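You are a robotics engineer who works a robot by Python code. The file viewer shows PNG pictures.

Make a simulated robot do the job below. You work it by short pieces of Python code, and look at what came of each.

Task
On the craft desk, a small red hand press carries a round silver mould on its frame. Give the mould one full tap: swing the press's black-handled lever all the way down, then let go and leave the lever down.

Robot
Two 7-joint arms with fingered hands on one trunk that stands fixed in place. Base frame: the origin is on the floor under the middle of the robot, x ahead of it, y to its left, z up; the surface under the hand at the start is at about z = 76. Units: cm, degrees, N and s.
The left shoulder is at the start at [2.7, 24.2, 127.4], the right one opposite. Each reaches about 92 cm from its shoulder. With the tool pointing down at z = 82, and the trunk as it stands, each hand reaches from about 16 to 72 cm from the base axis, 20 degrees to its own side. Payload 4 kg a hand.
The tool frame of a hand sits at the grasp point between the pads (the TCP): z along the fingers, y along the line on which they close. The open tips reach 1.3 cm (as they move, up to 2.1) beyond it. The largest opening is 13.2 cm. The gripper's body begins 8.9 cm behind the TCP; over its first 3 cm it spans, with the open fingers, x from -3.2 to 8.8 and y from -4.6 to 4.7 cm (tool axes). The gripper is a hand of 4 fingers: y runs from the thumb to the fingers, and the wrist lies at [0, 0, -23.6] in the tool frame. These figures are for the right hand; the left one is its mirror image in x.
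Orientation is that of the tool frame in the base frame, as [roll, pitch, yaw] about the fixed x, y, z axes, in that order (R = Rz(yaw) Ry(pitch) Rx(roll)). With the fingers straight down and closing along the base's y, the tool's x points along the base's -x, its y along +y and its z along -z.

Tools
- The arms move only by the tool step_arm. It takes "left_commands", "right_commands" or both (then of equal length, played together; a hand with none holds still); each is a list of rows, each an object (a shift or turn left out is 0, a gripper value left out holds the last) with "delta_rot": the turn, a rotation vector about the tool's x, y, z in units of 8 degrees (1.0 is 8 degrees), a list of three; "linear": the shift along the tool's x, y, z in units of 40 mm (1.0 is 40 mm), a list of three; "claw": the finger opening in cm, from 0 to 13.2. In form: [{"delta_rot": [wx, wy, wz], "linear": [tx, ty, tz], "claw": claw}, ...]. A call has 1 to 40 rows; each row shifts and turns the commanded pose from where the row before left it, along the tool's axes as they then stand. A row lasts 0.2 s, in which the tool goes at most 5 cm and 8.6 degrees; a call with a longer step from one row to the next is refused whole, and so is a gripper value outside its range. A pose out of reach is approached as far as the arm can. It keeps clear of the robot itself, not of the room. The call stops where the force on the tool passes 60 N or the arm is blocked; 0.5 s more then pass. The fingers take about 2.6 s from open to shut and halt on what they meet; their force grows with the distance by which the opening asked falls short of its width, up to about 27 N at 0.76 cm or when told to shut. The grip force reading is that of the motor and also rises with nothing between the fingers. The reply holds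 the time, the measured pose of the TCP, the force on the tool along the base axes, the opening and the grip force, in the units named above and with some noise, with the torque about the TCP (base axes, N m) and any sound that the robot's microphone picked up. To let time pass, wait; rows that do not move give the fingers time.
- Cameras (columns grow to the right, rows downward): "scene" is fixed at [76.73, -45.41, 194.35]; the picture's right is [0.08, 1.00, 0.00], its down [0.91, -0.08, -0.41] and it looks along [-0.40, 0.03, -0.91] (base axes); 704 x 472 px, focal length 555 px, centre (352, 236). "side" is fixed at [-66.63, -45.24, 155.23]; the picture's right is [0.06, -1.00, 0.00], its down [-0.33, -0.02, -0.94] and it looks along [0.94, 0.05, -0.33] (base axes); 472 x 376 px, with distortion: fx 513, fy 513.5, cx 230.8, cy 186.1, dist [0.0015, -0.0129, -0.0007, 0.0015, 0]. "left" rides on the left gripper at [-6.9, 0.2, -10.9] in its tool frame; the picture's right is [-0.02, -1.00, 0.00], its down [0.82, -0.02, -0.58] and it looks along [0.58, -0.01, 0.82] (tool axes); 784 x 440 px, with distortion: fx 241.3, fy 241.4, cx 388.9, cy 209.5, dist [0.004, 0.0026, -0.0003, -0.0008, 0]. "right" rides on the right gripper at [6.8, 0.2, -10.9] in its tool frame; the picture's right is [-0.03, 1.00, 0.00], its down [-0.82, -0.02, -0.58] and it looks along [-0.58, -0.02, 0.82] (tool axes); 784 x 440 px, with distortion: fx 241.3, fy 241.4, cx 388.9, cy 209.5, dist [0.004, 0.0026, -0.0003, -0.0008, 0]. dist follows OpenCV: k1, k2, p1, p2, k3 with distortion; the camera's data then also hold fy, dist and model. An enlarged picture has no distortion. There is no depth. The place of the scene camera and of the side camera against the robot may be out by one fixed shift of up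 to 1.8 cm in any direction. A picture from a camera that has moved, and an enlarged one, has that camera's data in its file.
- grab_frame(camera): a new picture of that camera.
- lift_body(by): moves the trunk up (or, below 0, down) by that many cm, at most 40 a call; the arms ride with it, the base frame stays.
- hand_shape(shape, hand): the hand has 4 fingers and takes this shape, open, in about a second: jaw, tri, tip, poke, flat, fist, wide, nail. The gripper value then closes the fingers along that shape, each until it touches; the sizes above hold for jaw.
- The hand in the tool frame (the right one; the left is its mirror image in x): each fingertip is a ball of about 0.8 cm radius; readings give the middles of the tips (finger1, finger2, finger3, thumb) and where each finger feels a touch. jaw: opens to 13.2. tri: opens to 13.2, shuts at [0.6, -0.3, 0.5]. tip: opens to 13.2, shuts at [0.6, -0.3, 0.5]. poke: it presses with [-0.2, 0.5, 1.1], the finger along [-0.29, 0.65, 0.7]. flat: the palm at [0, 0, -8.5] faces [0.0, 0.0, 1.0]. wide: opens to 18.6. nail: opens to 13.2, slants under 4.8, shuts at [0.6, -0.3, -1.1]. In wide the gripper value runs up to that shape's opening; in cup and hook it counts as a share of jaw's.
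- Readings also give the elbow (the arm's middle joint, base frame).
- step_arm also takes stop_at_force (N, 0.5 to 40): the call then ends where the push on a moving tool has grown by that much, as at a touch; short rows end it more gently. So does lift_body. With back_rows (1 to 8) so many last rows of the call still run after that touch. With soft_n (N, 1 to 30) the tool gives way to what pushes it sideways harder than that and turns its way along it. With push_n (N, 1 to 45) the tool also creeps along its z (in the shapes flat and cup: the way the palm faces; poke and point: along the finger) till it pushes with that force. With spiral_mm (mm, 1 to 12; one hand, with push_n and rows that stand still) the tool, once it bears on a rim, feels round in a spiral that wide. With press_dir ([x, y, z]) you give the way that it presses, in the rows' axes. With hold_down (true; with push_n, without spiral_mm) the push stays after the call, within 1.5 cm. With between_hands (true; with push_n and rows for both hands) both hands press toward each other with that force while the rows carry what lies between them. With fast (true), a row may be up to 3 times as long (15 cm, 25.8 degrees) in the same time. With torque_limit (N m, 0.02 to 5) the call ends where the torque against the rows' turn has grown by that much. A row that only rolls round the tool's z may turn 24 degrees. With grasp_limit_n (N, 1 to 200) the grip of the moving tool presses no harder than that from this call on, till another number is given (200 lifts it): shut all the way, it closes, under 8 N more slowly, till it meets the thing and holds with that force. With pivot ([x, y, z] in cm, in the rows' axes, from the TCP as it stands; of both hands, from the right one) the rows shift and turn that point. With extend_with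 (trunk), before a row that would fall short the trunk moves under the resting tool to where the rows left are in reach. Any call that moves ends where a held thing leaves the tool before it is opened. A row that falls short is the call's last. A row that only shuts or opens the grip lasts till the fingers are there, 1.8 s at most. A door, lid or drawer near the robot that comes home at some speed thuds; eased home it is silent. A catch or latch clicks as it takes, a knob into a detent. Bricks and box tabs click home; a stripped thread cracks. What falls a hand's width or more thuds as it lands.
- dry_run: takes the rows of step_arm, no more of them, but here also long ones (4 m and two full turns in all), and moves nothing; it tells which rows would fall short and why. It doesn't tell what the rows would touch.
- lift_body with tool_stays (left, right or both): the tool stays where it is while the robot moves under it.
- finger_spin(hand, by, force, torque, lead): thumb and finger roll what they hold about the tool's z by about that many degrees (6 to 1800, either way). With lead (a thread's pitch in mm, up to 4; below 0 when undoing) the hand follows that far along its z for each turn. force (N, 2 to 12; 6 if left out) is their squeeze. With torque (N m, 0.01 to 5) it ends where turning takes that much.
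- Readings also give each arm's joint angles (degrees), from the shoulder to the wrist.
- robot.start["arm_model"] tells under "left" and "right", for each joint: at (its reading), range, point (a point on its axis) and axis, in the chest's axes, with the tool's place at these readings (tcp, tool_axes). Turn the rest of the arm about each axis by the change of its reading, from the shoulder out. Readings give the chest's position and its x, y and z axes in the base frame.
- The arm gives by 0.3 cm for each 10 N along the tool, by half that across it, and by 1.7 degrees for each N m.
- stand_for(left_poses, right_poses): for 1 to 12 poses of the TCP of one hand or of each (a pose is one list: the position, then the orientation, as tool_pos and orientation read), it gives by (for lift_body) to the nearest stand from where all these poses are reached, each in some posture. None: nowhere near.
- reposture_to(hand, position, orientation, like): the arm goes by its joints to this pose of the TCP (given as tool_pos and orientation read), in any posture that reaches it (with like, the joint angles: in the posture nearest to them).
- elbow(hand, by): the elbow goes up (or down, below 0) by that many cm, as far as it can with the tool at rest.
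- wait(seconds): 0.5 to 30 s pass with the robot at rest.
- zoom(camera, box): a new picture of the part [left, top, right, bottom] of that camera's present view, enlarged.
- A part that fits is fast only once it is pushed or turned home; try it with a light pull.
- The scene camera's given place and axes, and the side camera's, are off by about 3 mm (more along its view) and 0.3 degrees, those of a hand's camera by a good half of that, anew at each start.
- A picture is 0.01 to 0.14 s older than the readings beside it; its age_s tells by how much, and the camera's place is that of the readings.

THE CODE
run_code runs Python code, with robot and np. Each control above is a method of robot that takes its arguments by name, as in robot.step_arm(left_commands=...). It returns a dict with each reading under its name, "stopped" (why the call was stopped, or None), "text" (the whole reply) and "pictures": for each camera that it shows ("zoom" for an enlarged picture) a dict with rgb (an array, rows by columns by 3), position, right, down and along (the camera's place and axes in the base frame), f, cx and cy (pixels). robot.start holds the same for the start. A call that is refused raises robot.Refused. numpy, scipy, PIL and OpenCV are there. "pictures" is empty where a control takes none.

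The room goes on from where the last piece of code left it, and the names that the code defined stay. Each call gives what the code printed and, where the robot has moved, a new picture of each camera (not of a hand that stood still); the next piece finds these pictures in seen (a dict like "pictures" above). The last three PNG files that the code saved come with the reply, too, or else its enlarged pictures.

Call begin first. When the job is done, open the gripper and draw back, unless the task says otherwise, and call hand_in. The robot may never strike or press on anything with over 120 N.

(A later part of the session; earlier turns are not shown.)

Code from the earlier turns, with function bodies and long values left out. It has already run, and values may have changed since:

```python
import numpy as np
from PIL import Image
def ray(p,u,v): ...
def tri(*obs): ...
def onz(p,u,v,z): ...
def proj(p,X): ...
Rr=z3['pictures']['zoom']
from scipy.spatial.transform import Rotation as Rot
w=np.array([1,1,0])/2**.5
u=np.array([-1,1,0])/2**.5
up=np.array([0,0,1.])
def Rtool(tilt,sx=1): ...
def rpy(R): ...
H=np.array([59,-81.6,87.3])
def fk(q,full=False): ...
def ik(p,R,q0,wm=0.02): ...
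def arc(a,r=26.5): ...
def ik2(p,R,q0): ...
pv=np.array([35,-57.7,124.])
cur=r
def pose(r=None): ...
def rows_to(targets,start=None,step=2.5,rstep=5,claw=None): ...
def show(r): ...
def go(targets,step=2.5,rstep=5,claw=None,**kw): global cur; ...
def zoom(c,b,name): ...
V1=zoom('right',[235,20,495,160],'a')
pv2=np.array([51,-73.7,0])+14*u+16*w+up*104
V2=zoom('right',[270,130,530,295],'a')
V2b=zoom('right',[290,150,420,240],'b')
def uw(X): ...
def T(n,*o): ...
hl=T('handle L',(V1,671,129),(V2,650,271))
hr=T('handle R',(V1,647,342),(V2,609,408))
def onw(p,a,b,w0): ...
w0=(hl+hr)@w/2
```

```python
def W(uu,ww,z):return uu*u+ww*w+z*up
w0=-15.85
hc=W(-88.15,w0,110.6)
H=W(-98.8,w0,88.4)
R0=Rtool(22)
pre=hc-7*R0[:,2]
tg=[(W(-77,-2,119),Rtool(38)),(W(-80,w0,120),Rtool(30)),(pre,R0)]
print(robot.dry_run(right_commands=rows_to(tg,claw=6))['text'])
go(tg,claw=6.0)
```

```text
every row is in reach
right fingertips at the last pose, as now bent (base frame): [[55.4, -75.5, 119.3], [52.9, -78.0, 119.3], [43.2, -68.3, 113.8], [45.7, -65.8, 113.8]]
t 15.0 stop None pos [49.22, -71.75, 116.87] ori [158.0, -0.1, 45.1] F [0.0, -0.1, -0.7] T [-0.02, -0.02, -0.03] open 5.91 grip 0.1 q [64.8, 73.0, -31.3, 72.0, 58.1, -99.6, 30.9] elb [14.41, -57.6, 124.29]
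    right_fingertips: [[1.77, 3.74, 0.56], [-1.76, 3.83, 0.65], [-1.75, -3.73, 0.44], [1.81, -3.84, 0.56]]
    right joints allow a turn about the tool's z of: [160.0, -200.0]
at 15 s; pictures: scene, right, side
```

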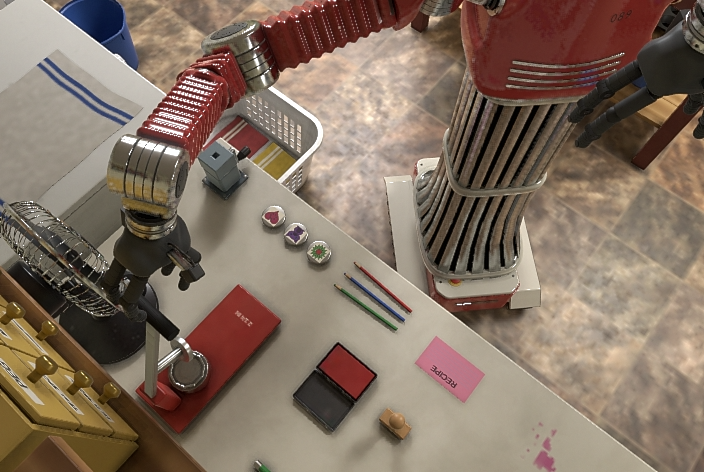

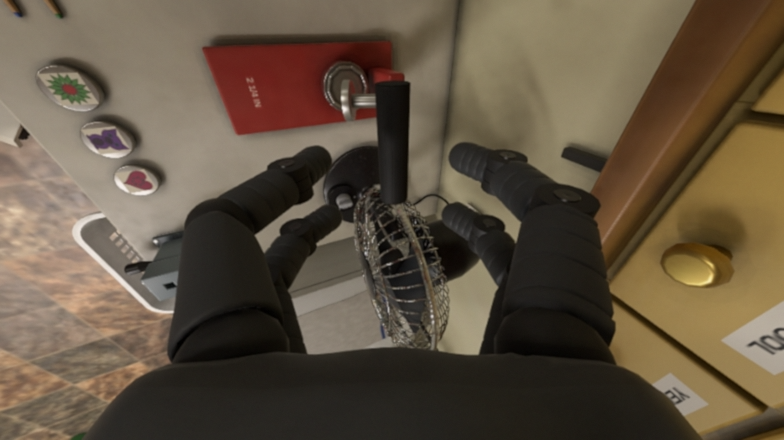

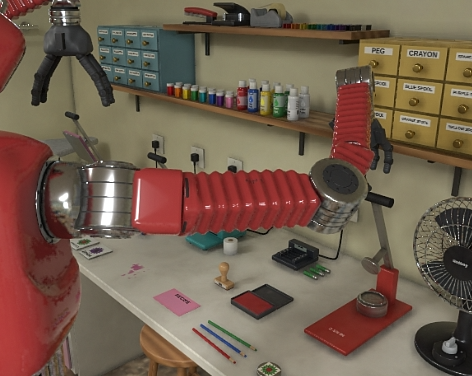

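```python
V3=seen['right']
print(proj(V3,hl),proj(V3,hr))
T('handle L',(V1,671,129),(V2,650,271),(V3,393.5,85))
T('handle R',(V1,647,342),(V2,609,408),(V3,394,198))
go([(hc+0.1*R0[:,2],R0)],step=1.0,stop_at_force=5)
V4=zoom('right',[250,100,530,280],'a')
```

```text
(np.float64(390.9), np.float64(84.0)) (np.float64(391.9), np.float64(197.8))
handle L [ 54.3  -70.65 110.53] [-88.35 -11.56 110.53] [0.08, 0.04, 0.07]
handle R [ 47.94 -76.8  110.63] [-88.2  -20.41 110.63] [0.07, 0.09, 0.08]
t 18.3 stop None pos [51.06, -73.59, 110.74] ori [158.0, -0.1, 45.1] F [-1.1, -0.2, 0.3] T [-0.02, -0.01, 0.01] open 5.91 grip 0.1 q [59.6, 70.9, -31.9, 66.1, 57.4, -91.0, 29.0] elb [15.0, -57.04, 122.59]
    right_fingertips: [[1.77, 3.74, 0.56], [-1.76, 3.83, 0.65], [-1.75, -3.73, 0.44], [1.81, -3.84, 0.56]]
    right joints allow a turn about the tool's z of: [200.0, -200.0]
at 18 s; pictures: scene, right, side, a.png
```

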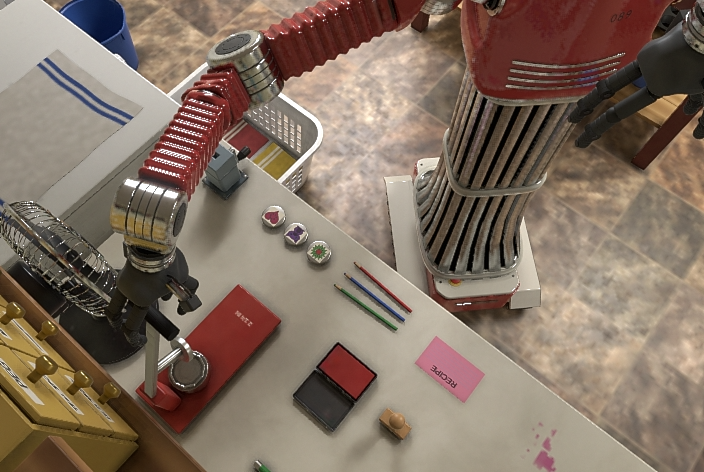

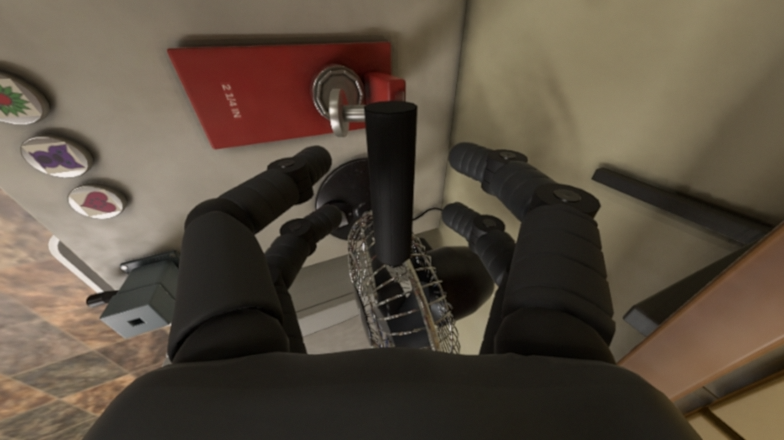

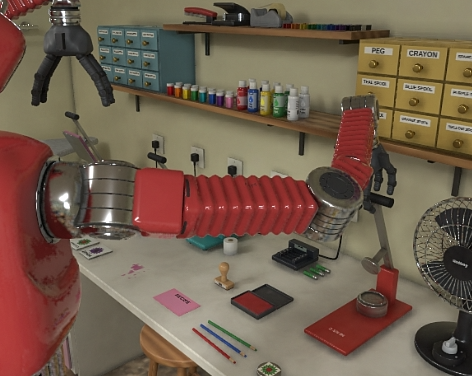

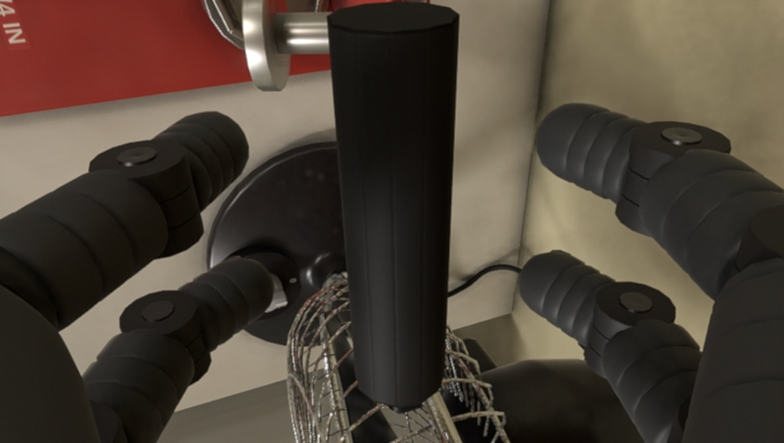

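```python
go([(W(-88.25,-15.95,110.55)+0.2*R0[:,2],R0)],step=1.0)
cur=robot.step_arm(right_commands=[{'claw':0.0},{},{},{}],grasp_limit_n=20);show(cur)
V5=zoom('right',[250,90,530,280],'a')
```

```text
t 18.9 stop None pos [51.26, -73.84, 110.43] ori [158.0, -0.1, 45.1] F [0.0, 0.8, -0.4] T [0.0, -0.01, 0.01] open 5.91 grip 0.1 q [59.5, 70.5, -32.0, 65.2, 57.2, -90.5, 28.6] elb [15.46, -56.97, 122.22]
    right_fingertips: [[1.77, 3.74, 0.56], [-1.76, 3.83, 0.65], [-1.75, -3.73, 0.44], [1.81, -3.84, 0.56]]
    right joints allow a turn about the tool's z of: [200.0, -200.0]
t 21.4 stop None pos [51.52, -74.06, 109.09] ori [158.5, 0.3, 45.3] F [5.5, -5.0, -16.4] T [0.01, 0.0, 0.02] open 1.03 grip 19.9 q [58.8, 70.1, -32.3, 64.5, 57.2, -89.6, 28.3] elb [15.51, -56.83, 122.1]
    right_mean force: [1.16, -0.96, -3.14]
    right_fingertips: [[1.82, 0.55, 0.21], [-1.88, 0.65, 0.23], [-1.84, -0.49, 0.1], [1.83, -0.77, 0.14]]
    right_touch: [[1.74, 0.57, -0.37], [-1.79, 0.62, -0.37], [-1.77, -0.47, -0.3], [1.77, -0.83, -0.78]]
    right joints allow a turn about the tool's z of: [200.0, -200.0]
at 21 s; pictures: scene, right, side, a.png
```

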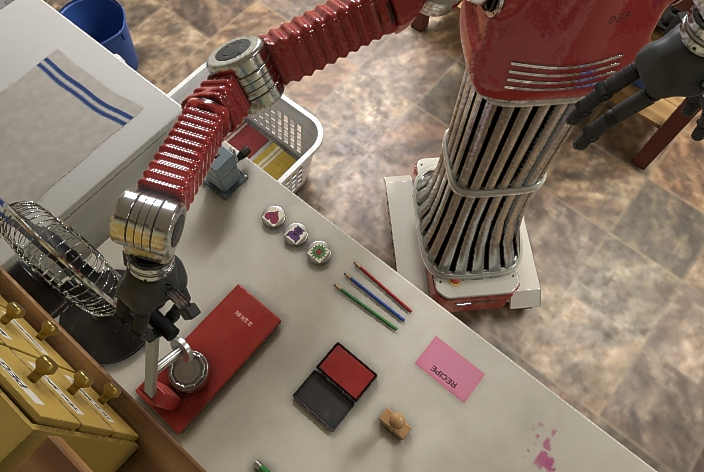

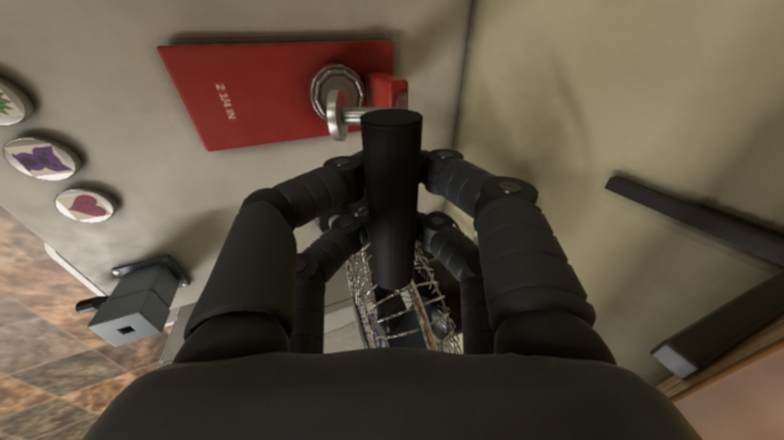

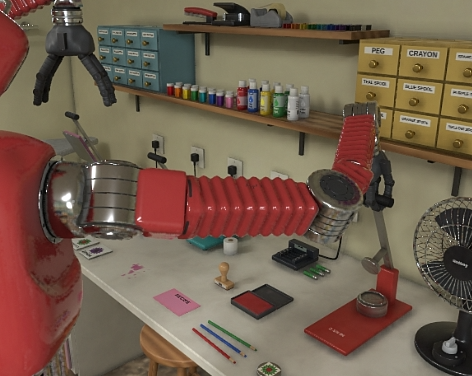

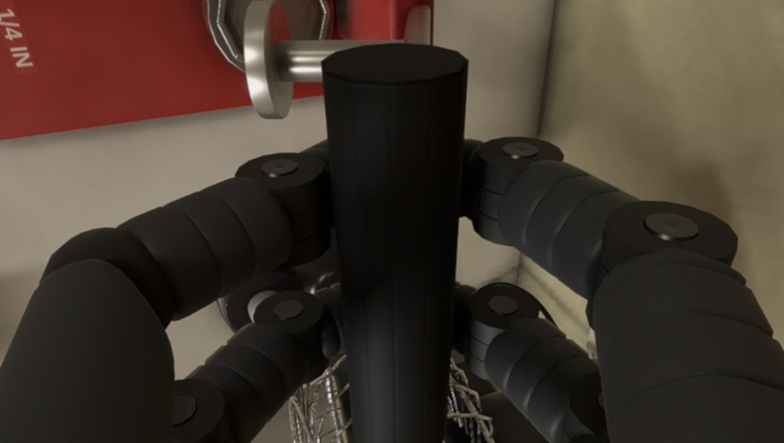

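```python
cur=robot.wait(seconds=0.6);print(cur['text'])
S2=zoom('scene',[90,260,300,450],'a');D2=zoom('side',[290,170,440,370],'b')
```

```text
time_s: 22.0
left_tool_pos: [39.7, -6.72, 135.8]
left_orientation: [180.0, -0.2, -179.9]
left_wrist_force: [-0.6, 0.6, 0.1]
left_mean force: [0.11, -0.08, -0.29]
left_wrist_torque: [0.02, 0.0, -0.02]
left_opening: 13.19
left_grip_force: 0.0
left_shape: jaw
left_fingertips: [[-1.81, 7.39, 0.5], [1.85, 7.38, 0.51], [1.74, -7.39, 0.51], [-1.74, -7.41, 0.49]]
left_joint angles: [120.5, 1.9, -71.7, 75.3, -64.5, 113.8, -6.3]
left_elbow: [33.31, 22.32, 145.65]
right_tool_pos: [51.52, -74.06, 109.09]
right_orientation: [158.5, 0.3, 45.3]
right_wrist_force: [5.0, -4.6, -16.7]
right_mean force: [4.59, -4.98, -16.68]
right_wrist_torque: [0.0, -0.05, 0.04]
right_opening: 1.03
right_grip_force: 20.0
right_shape: jaw
right_fingertips: [[1.82, 0.55, 0.21], [-1.88, 0.65, 0.23], [-1.76, -0.49, 0.21], [1.83, -0.77, 0.14]]
right_touch: [[1.82, 0.58, -0.33], [-1.8, 0.64, -0.32], [-1.82, -0.35, -0.4], [1.82, -0.78, -0.72]]
right_joint angles: [58.8, 70.2, -32.3, 64.6, 57.2, -89.6, 28.3]
right_elbow: [15.31, -56.99, 122.43]
trunk travel left (down, up): [-50.0, 25.5]
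chest position: [1.11, -0.29, 127.33]
chest axes: [[0.9995, 0.0, -0.0307], [0.0, 1.0, 0.0026], [0.0307, -0.0026, 0.9995]]
at 22 s; pictures: scene, side, a.png, b.png
```

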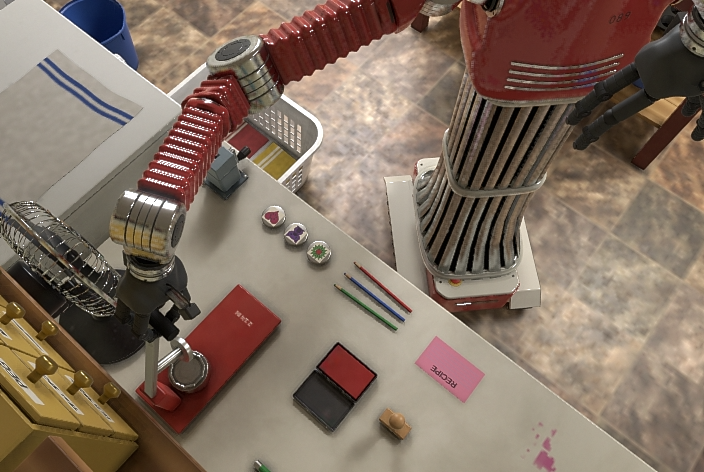

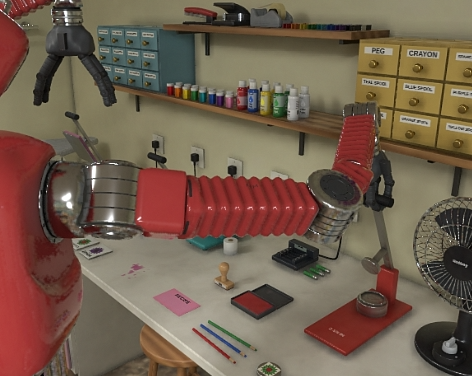

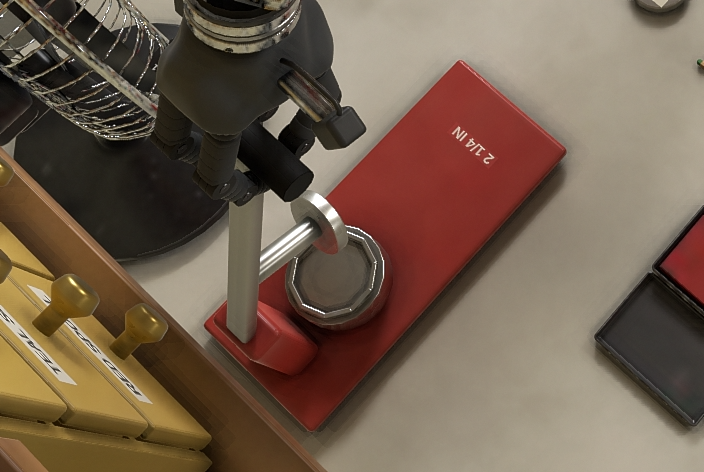

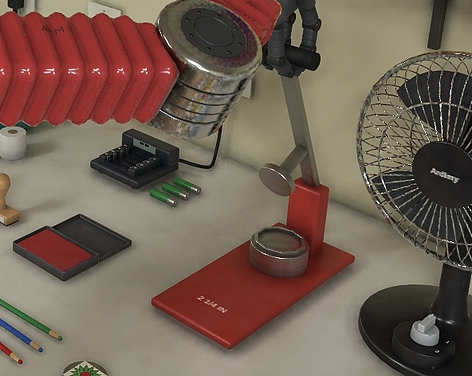

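```python
cur=robot.step_arm(right_commands=[{'linear':[0,0,0.1]}]*3+[{},{},{}]);show(cur)
def Ft(r=None):
    r=r or cur
    F=np.array(r.get('right_mean force',r['right_wrist_force']));return (pose(r)[1].T@F).round(1)
print('F tool',Ft())
```

```text
t 23.7 stop None pos [51.6, -74.26, 108.79] ori [158.0, -0.1, 45.1] F [-0.6, -1.4, -1.1] T [-0.06, 0.01, 0.0] open 0.53 grip 14.7 q [58.5, 69.8, -32.1, 63.9, 56.9, -88.6, 28.2] elb [15.73, -57.1, 122.02]
    right_mean force: [-0.25, -1.45, -1.04]
    right_fingertips: [[1.89, 0.41, 0.25], [-1.77, 0.56, 0.21], [-1.79, -0.38, 0.22], [1.8, -0.66, 0.36]]
    right joints allow a turn about the tool's z of: [200.0, -200.0]
F tool [-1.2  0.4  1.3]
at 24 s; pictures: scene, right, side
```

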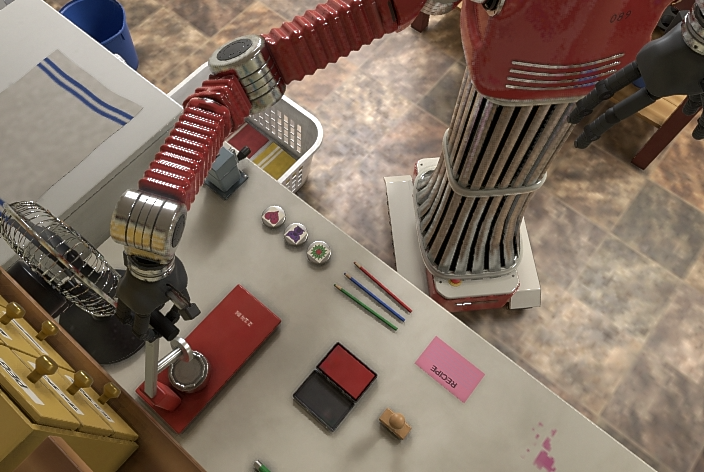

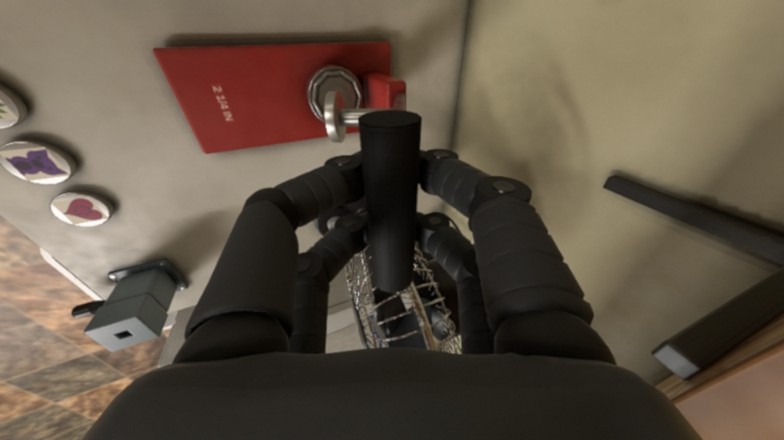

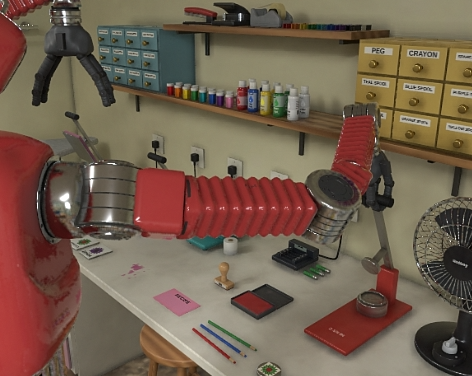

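```python
H=W(-98.8,-15.95,88.4)
def arc_rows(deg,step=2.0):
    p,R=pose();piv=R.T@(H-p);n=max(1,int(round(abs(deg)/step)));d=np.radians(deg/n)
    Rx=Rot.from_rotvec([-d,0,0]).as_matrix();lin=piv-Rx@piv
    return [{'linear':list(map(float,lin/4)),'delta_rot':[float(-deg/n/8),0,0]} for i in range(n)]
def ang():
    p,R=pose();hcen=p-1.9*R[:,2];d=hcen-H;return round(np.degrees(np.arctan2(d[2],d@u)),1),round(np.hypot(d[2],d@u),2)
print(ang())
print(robot.dry_run(right_commands=arc_rows(68))['text'])
cur=robot.step_arm(right_commands=arc_rows(16)+[{},{}],stop_at_force=12);show(cur);print(Ft(),ang())
```

```text
(np.float64(64.6), np.float64(24.52))
every row is in reach
right fingertips at the last pose, as now bent (base frame): [[43.8, -63.7, 87.8], [41.2, -66.3, 87.9], [41.2, -66.3, 87.0], [43.8, -63.8, 86.7]]
t 26.8 stop None pos [47.9, -70.53, 105.72] ori [142.1, 0.2, 44.6] F [1.5, -6.0, -0.1] T [-0.03, 0.06, 0.0] open 0.11 grip 20.0 q [31.9, 92.2, -36.8, 96.1, 58.3, -61.1, 60.6] elb [4.88, -59.72, 128.12]
    right_mean force: [2.57, -5.75, -0.54]
    right_fingertips: [[1.79, 0.39, 0.37], [-1.79, 0.55, 0.48], [-1.76, -0.3, 0.29], [1.81, -0.65, 0.46]]
    right joints allow a turn about the tool's z of: [110.0, -230.0]
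[-2.2  4.3  4.1] (np.float64(49.2), np.float64(24.85))
at 27 s; pictures: scene, right, side
```

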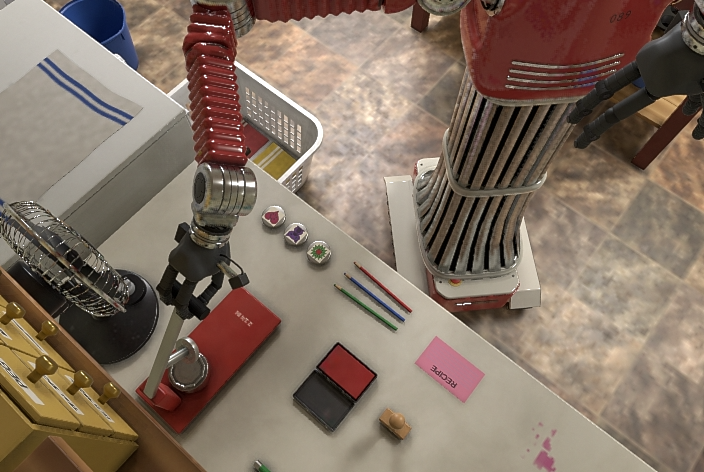

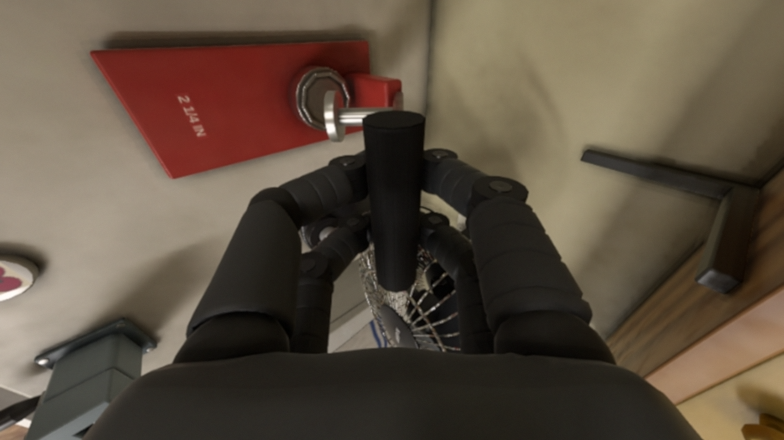

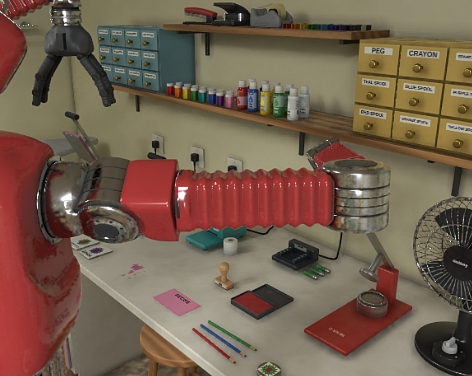

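```python
def relax():
    F=Ft();return [{'linear':[float(np.clip(F[0]*0.04,-.2,.2)/4),0,float(np.clip((F[2]-1)*0.06,-.4,.4)/4)]}]
for k in range(2):
    cur=robot.step_arm(right_commands=relax()+arc_rows(17)+[{},{}],stop_at_force=12);show(cur);print(Ft(),ang())
    if cur['stopped'] or np.abs(Ft()).max()>12:break
S2=zoom('scene',[90,260,300,450],'a');D2=zoom('side',[290,220,440,370],'b')
```

```text
t 30.3 stop None pos [44.87, -67.45, 100.38] ori [124.9, 0.2, 44.6] F [2.7, -3.7, 0.4] T [-0.04, 0.05, -0.04] open 0.11 grip 20.2 q [25.9, 98.0, -53.6, 112.5, 18.9, -53.5, 103.3] elb [3.58, -59.59, 130.62]
    right_mean force: [2.33, -4.48, -0.24]
    right_fingertips: [[1.79, 0.39, 0.37], [-1.85, 0.48, 0.39], [-1.76, -0.3, 0.29], [1.81, -0.65, 0.46]]
    right joints allow a turn about the tool's z of: [70.0, -350.0]
[-1.5  2.6  4.1] (np.float64(32.0), np.float64(24.68))
t 33.8 stop None pos [43.11, -65.54, 94.16] ori [108.4, 0.1, 44.8] F [4.2, -2.7, 0.1] T [-0.01, 0.02, -0.06] open 0.11 grip 20.3 q [19.3, 88.2, -63.4, 111.1, -16.9, -67.7, 127.7] elb [5.15, -59.35, 124.25]
    right_mean force: [4.94, -2.06, -0.02]
    right_fingertips: [[1.79, 0.39, 0.37], [-1.85, 0.48, 0.39], [-1.76, -0.3, 0.29], [1.81, -0.65, 0.46]]
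    right joints allow a turn about the tool's z of: [40.0, -300.0]
[2.1 1.5 4.7] (np.float64(15.0), np.float64(24.61))
at 34 s; pictures: scene, right, side, a.png, b.png
```

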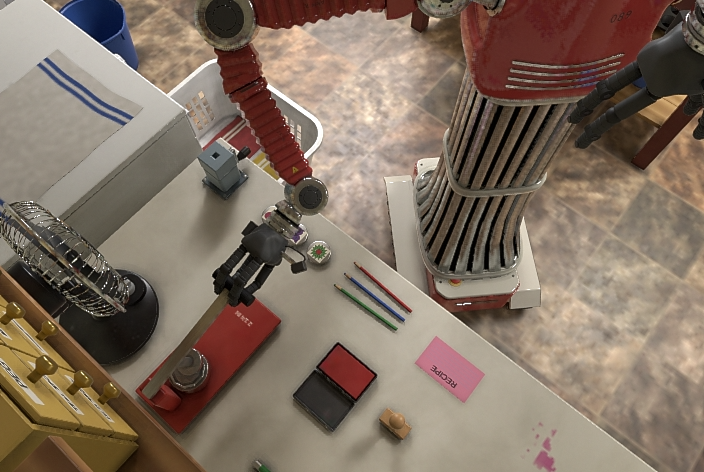

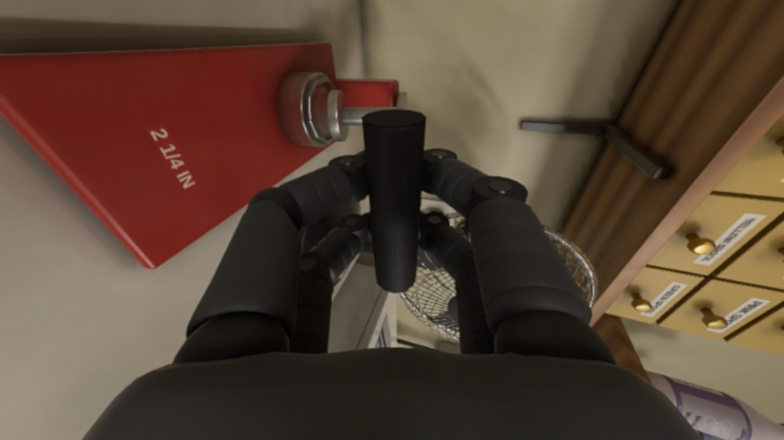

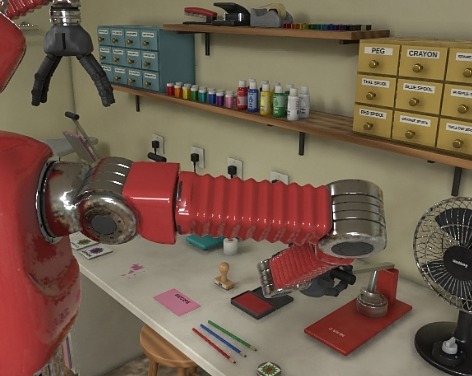

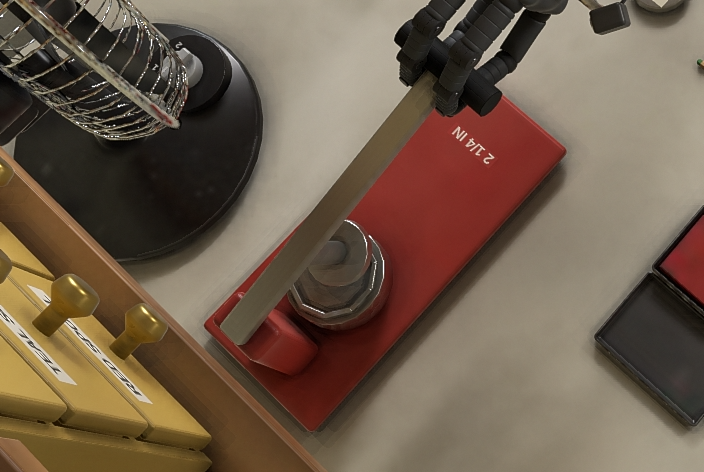

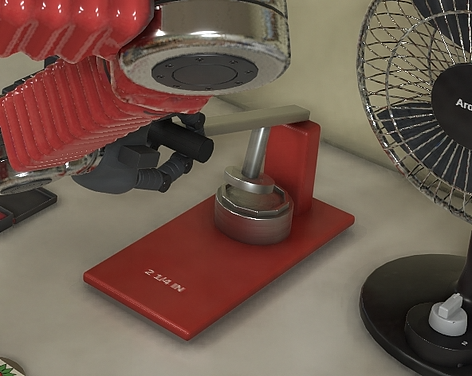

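```python
cur=robot.step_arm(right_commands=arc_rows(20,step=0.7)+[{},{}],stop_at_force=10);show(cur);print(Ft(),ang())
V6=zoom('right',[230,40,450,180],'a');D2=zoom('side',[290,220,440,370],'b')
```

```text
t 39.4 stop stopped in row 26 (right hand): the held thing left the tool; the commanded pose is now the measured one pos [42.82, -65.39, 88.22] ori [91.5, -0.2, 44.7] F [1.0, -0.6, 1.8] T [0.03, 0.02, 0.0] open 0.06 grip 20.2 q [16.6, 71.9, -69.4, 93.3, -40.4, -80.2, 139.4] elb [7.26, -56.99, 114.9]
    right_fingertips: [[1.77, 0.55, 0.38], [-1.8, 0.56, 0.41], [-1.85, -0.19, 0.34], [1.76, -0.54, 0.19]]
    right joints allow a turn about the tool's z of: [30.0, -320.0]
    stopped in row 26 (right hand): the held thing left the tool; the commanded pose is now the measured one
[0.3 1.8 1.1] (np.float64(-0.3), np.float64(24.18))
at 39 s; pictures: scene, right, side, a.png, b.png
```

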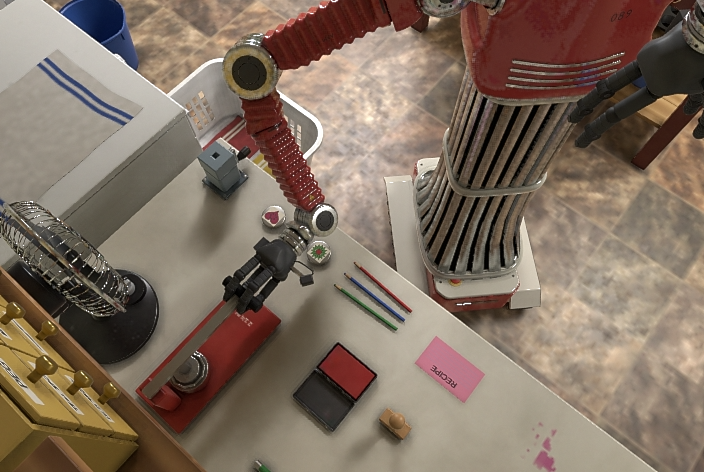

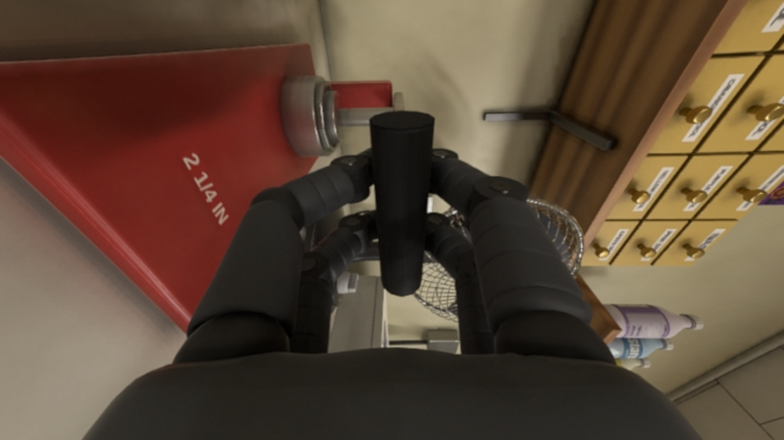

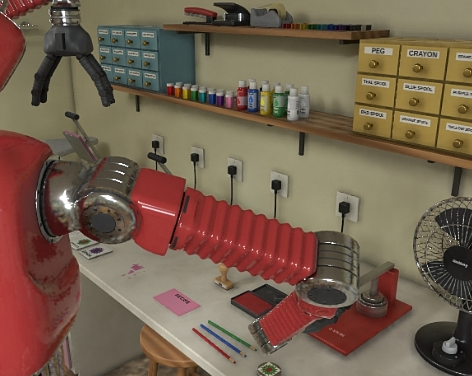

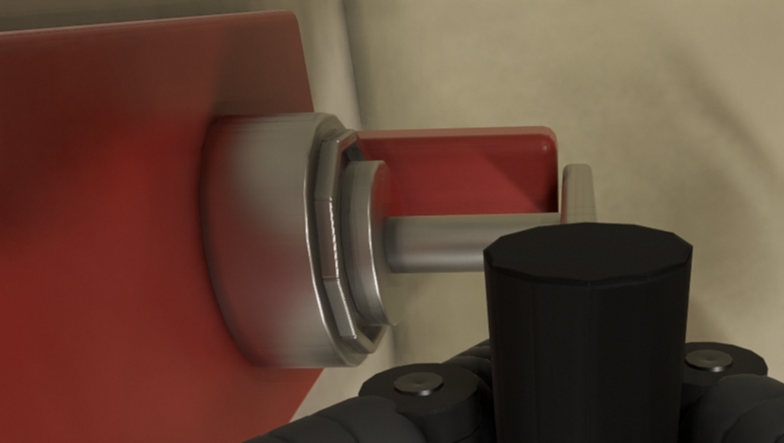

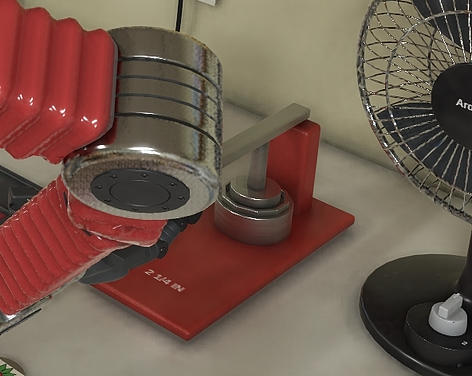

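```python
log=[]
for k in range(6):
    cur=robot.step_arm(right_commands=arc_rows(0.8,step=0.4)+[{},{},{}],stop_at_force=12)
    print(cur['stopped'],cur['right_tool_pos'],Ft(),ang(),cur['right_opening'],[l for l in cur['text'].split('\n') if 'sound' in l or 'touch' in l])
    if cur['stopped'] or Ft()[1]>12:break
show(cur)
V7=zoom('right',[230,40,450,180],'a');D3=zoom('side',[290,220,440,370],'b')
```

```text
None [42.74, -65.37, 88.05] [-0.9  6.7  1.3] (np.float64(-0.8), np.float64(24.26)) 0.06 ['right_touch: [[1.8, 1.66, -1.49], [-1.78, 1.66, -1.54], -, -]']
None [42.89, -65.58, 88.01] [ 1.5 11.4  2. ] (np.float64(-1.0), np.float64(24.0)) 0.06 ['right_touch: [[1.82, 1.85, -1.52], [-1.86, 1.78, -1.47], -, -]']
None [42.92, -65.58, 87.96] [-1.3 15.6  2.8] (np.float64(-1.2), np.float64(23.98)) 0.05 ['right_touch: [[1.75, 1.9, -1.56], [-1.8, 1.89, -1.5], -, -]']
t 43.0 stop None pos [42.92, -65.58, 87.96] ori [88.6, -0.1, 44.4] F [1.1, -2.5, 16.3] T [0.26, 0.14, 0.03] open 0.05 grip 20.2 q [16.4, 69.6, -69.4, 90.0, -43.0, -81.7, 140.4] elb [7.6, -56.53, 113.3]
    right_mean force: [0.73, -2.68, 15.65]
    right_fingertips: [[1.76, 0.65, 0.48], [-1.8, 0.56, 0.41], [-1.85, -0.19, 0.34], [1.82, -0.35, 0.24]]
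    right_touch: [[1.75, 1.9, -1.56], [-1.8, 1.89, -1.5], -, -]
    right joints allow a turn about the tool's z of: [30.0, -320.0]
at 43 s; pictures: scene, side, a.png, b.png
```

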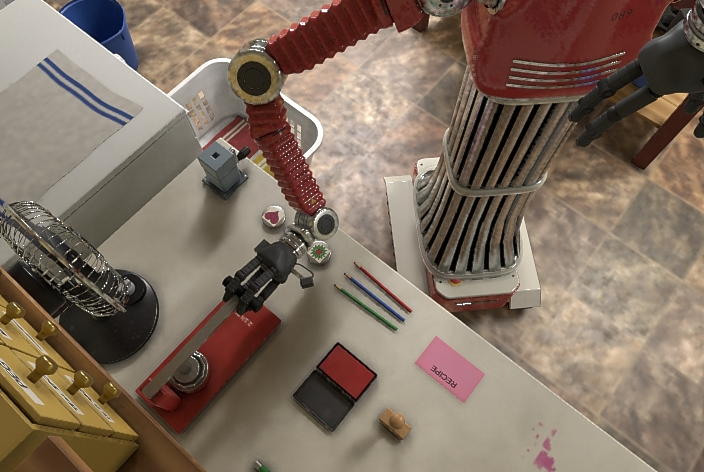

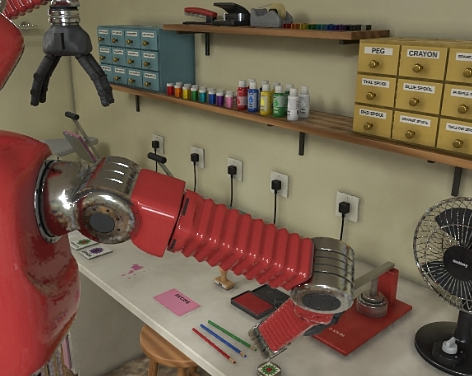

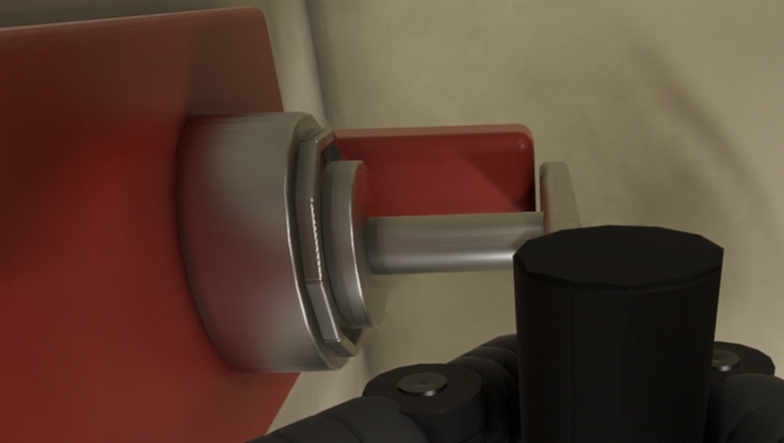

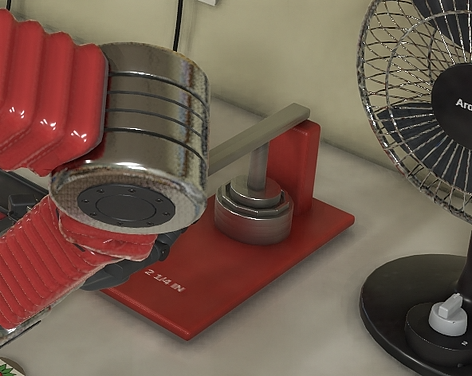

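```python
Image.fromarray(np.clip(np.abs(D2['rgb'].astype(int)-D3['rgb'].astype(int))*4,0,255).astype('uint8')).save('a.png')
print('handle L end before/after',onw(V6,588,252,-11.5),onw(V7,619,256,-11.5))
S3=zoom('scene',[130,270,280,420],'b');D4=zoom('side',[350,255,415,325],'c')
for a,b in ((308,107),(211,163)):print('bar top edge',onw(D3,a,b,-16.95))
```

```text
handle L end before/after [-74.18 -11.5   88.8 ] [-74.59 -11.5   89.02]
bar top edge [-98.82 -16.95  90.59]
bar top edge [-81.43 -16.95  90.6 ]
at 43 s; pictures: a.png, b.png, c.png
```

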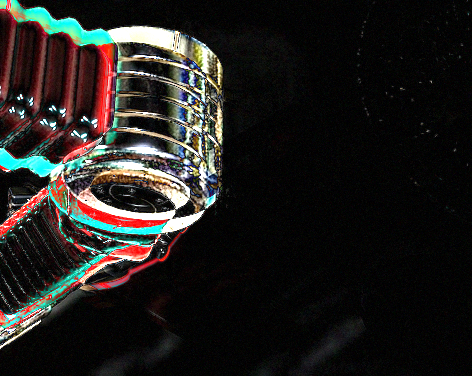

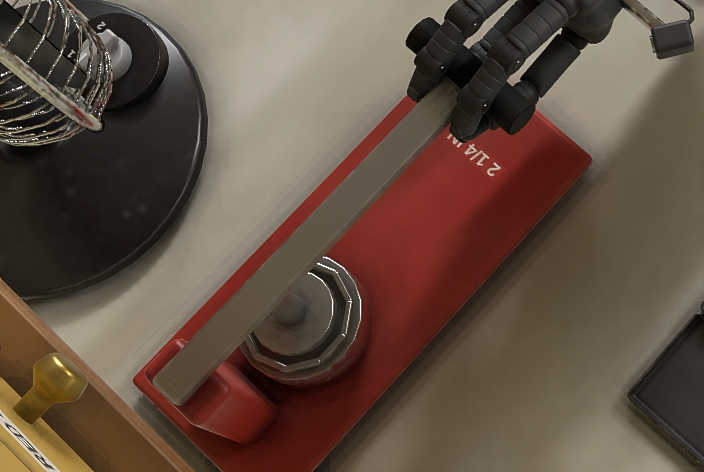

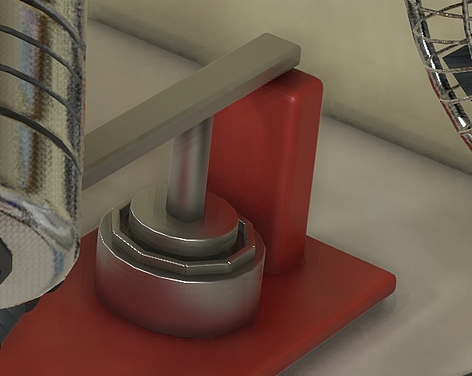

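```python
cur=robot.step_arm(right_commands=arc_rows(-1.4,step=0.5)+[{},{}]);show(cur);print(Ft())
cur=robot.step_arm(right_commands=[{'claw':6.5},{},{}]);show(cur);print(Ft())
p,R=pose()
go([(np.array([p[0],p[1],88.9]),R)],step=0.4)
```

```text
t 44.1 stop None pos [42.87, -65.56, 88.01] ori [90.0, 0.0, 44.6] F [4.1, -0.8, 6.9] T [0.09, 0.08, -0.04] open 0.05 grip 20.1 q [16.2, 70.7, -69.2, 91.6, -41.9, -80.9, 139.9] elb [7.33, -56.83, 114.01]
    right_mean force: [4.0, -2.4, 6.53]
    right_fingertips: [[1.77, 0.42, 0.44], [-1.8, 0.56, 0.41], [-1.85, -0.19, 0.34], [1.85, -0.56, 0.25]]
    right_touch: [[1.84, 1.86, -1.58], [-1.75, 1.81, -1.48], -, -]
    right joints allow a turn about the tool's z of: [30.0, -320.0]
[1.2 6.5 4.5]
t 46.4 stop None pos [42.92, -65.58, 87.99] ori [90.0, 0.1, 44.7] F [-0.4, -0.2, -0.8] T [0.02, -0.03, -0.03] open 6.54 grip 0.1 q [16.3, 70.7, -69.2, 91.6, -41.9, -80.8, 139.7] elb [7.33, -56.83, 114.01]
    right_mean force: [0.31, -0.29, 0.84]
    right_fingertips: [[1.82, 4.08, 0.48], [-1.77, 4.05, 0.52], [-1.82, -4.05, 0.5], [1.87, -4.15, 0.57]]
    right joints allow a turn about the tool's z of: [30.0, -320.0]
[0.  0.8 0.4]
t 47.3 stop None pos [42.65, -65.3, 88.59] ori [90.0, 0.1, 44.7] F [0.3, 0.3, -0.4] T [-0.01, 0.0, -0.01] open 6.53 grip 0.1 q [16.1, 71.7, -68.9, 93.2, -41.5, -81.3, 139.2] elb [7.3, -56.86, 114.28]
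    right_fingertips: [[1.82, 4.08, 0.48], [-1.77, 4.05, 0.52], [-1.82, -4.05, 0.5], [1.87, -4.15, 0.57]]
    right joints allow a turn about the tool's z of: [30.0, -320.0]
at 47 s; pictures: scene, right, side
```

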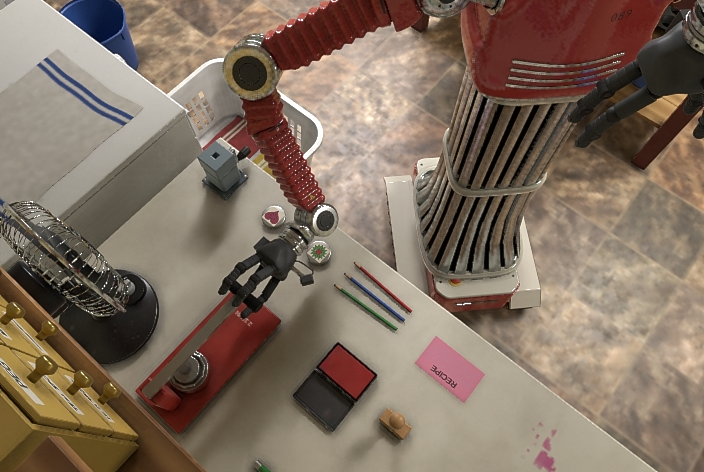

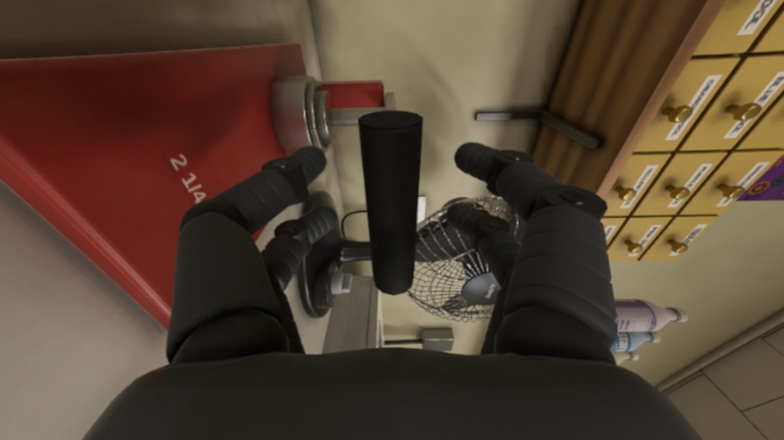

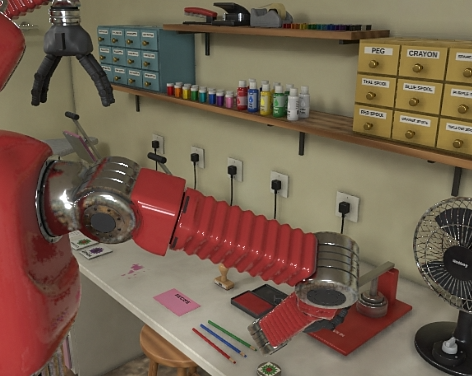

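```python
p,R=pose()
t1=[(p+8*u,R)]
t2=[(W(-66,-15.9,97),Rtool(75)),(W(-64,-14,115),Rtool(50))]
print(robot.dry_run(right_commands=rows_to(t1+t2))['text'])
go(t1,step=1.0,stop_at_force=5)
if not cur['stopped']:
    go(t2,step=2,rstep=4)
    cur=robot.step_arm(right_commands=[{'claw':13.2}])
    cur=robot.wait(seconds=3);show(cur)
D5=zoom('side',[290,220,440,370],'a');S5=zoom('scene',[90,260,300,450],'b');D6=zoom('side',[350,255,415,325],'c')
print(np.abs(D6['rgb'][:,150:].astype(int)-D4['rgb'][:,150:]).mean())
```

```text
right hand would fall short: row 13, 14, 15, 16 (row 13: joint 4 at its end (1 is at the shoulder); short by 2.1 cm and 3.0 degrees; another posture of the arm reaches the last pose; with extend_with the robot looks for a place from which the rows are in reach)
right fingertips at the last pose, as now bent (base frame): [[38.9, -56.1, 117.9], [36.3, -58.7, 117.9], [32.6, -55.0, 111.7], [35.1, -52.4, 111.7]]
t 50.9 stop None pos [36.91, -59.6, 88.58] ori [90.0, 0.1, 44.7] F [-0.2, 0.3, 0.2] T [0.02, -0.02, 0.0] open 6.53 grip 0.0 q [9.8, 72.6, -70.5, 104.9, -44.1, -93.6, 137.6] elb [5.64, -57.08, 114.37]
    right_fingertips: [[1.82, 4.08, 0.48], [-1.77, 4.05, 0.52], [-1.82, -4.05, 0.5], [1.87, -4.15, 0.57]]
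    right joints allow a turn about the tool's z of: [40.0, -320.0]
t 53.6 stop None pos [35.93, -56.73, 107.03] ori [119.0, 0.1, 45.1] F [-0.2, 0.5, -0.7] T [0.0, -0.03, -0.01] open 6.53 grip 0.0 q [23.3, 111.7, -56.3, 143.8, 8.8, -73.0, 121.6] elb [0.32, -57.95, 138.25]
    right_fingertips: [[1.82, 4.08, 0.48], [-1.77, 4.05, 0.52], [-1.82, -4.05, 0.5], [1.87, -4.15, 0.57]]
    right hand out of reach, approached as far as the arm can: row 11 (row 11: joint 4 at its end (1 is at the shoulder); short by 1.0 cm and 1.0 degrees)
    right joints allow a turn about the tool's z of: [60.0, -340.0]
t 58.1 stop None pos [35.9, -56.73, 107.02] ori [119.0, 0.1, 45.1] F [0.4, 0.0, 0.3] T [0.02, -0.05, 0.01] open 13.2 grip 0.1 q [23.2, 111.7, -56.4, 143.7, 8.7, -73.0, 121.6] elb [0.32, -57.95, 138.25]
    right_mean force: [-0.15, -0.1, 0.04]
    right_fingertips: [[1.79, 7.38, 0.52], [-1.89, 7.39, 0.49], [-1.84, -7.41, 0.51], [1.86, -7.44, 0.62]]
1.8261172415312101
at 58 s; pictures: scene, right, side, a.png, b.png, c.png
```

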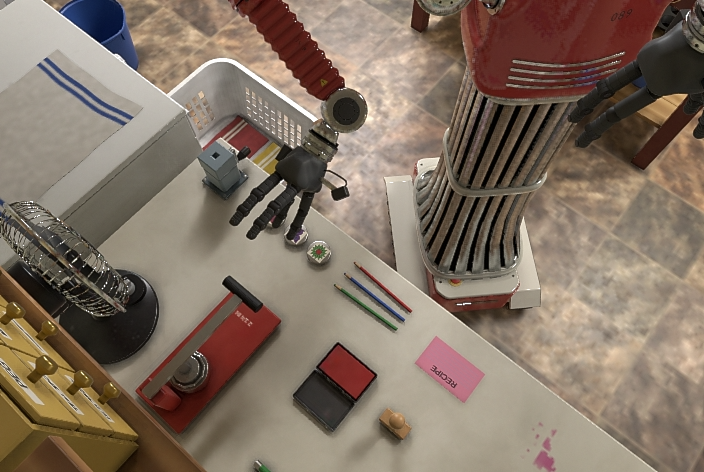

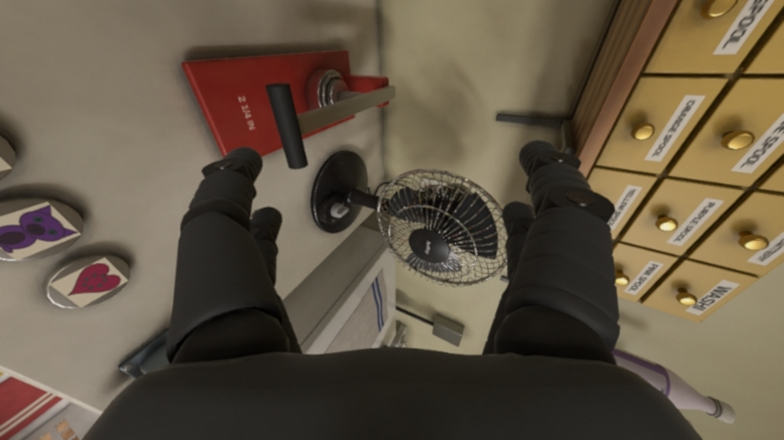

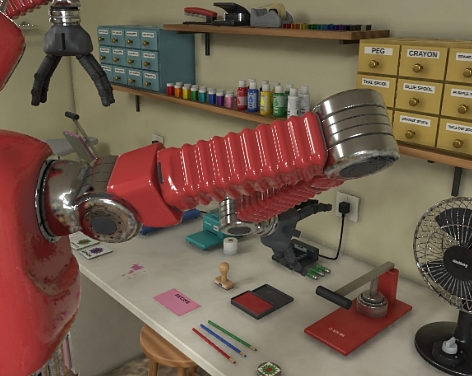

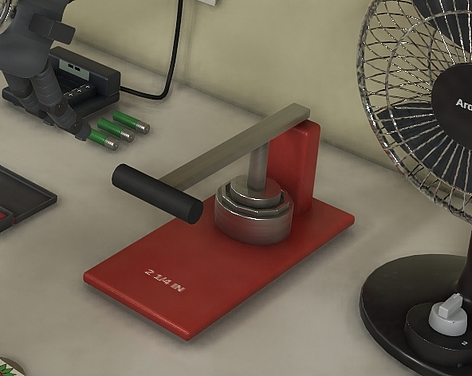

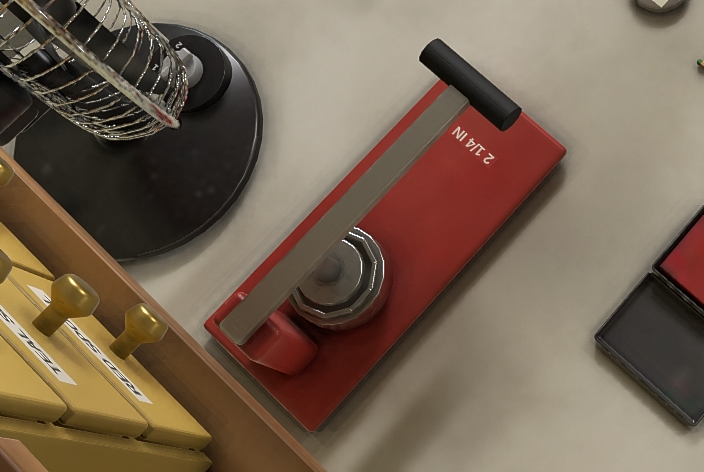

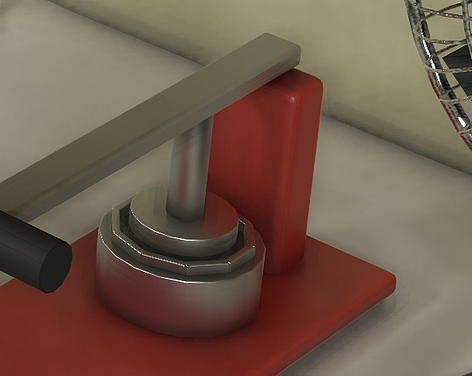

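Request:
hand_in()

```text
Handed in.
```

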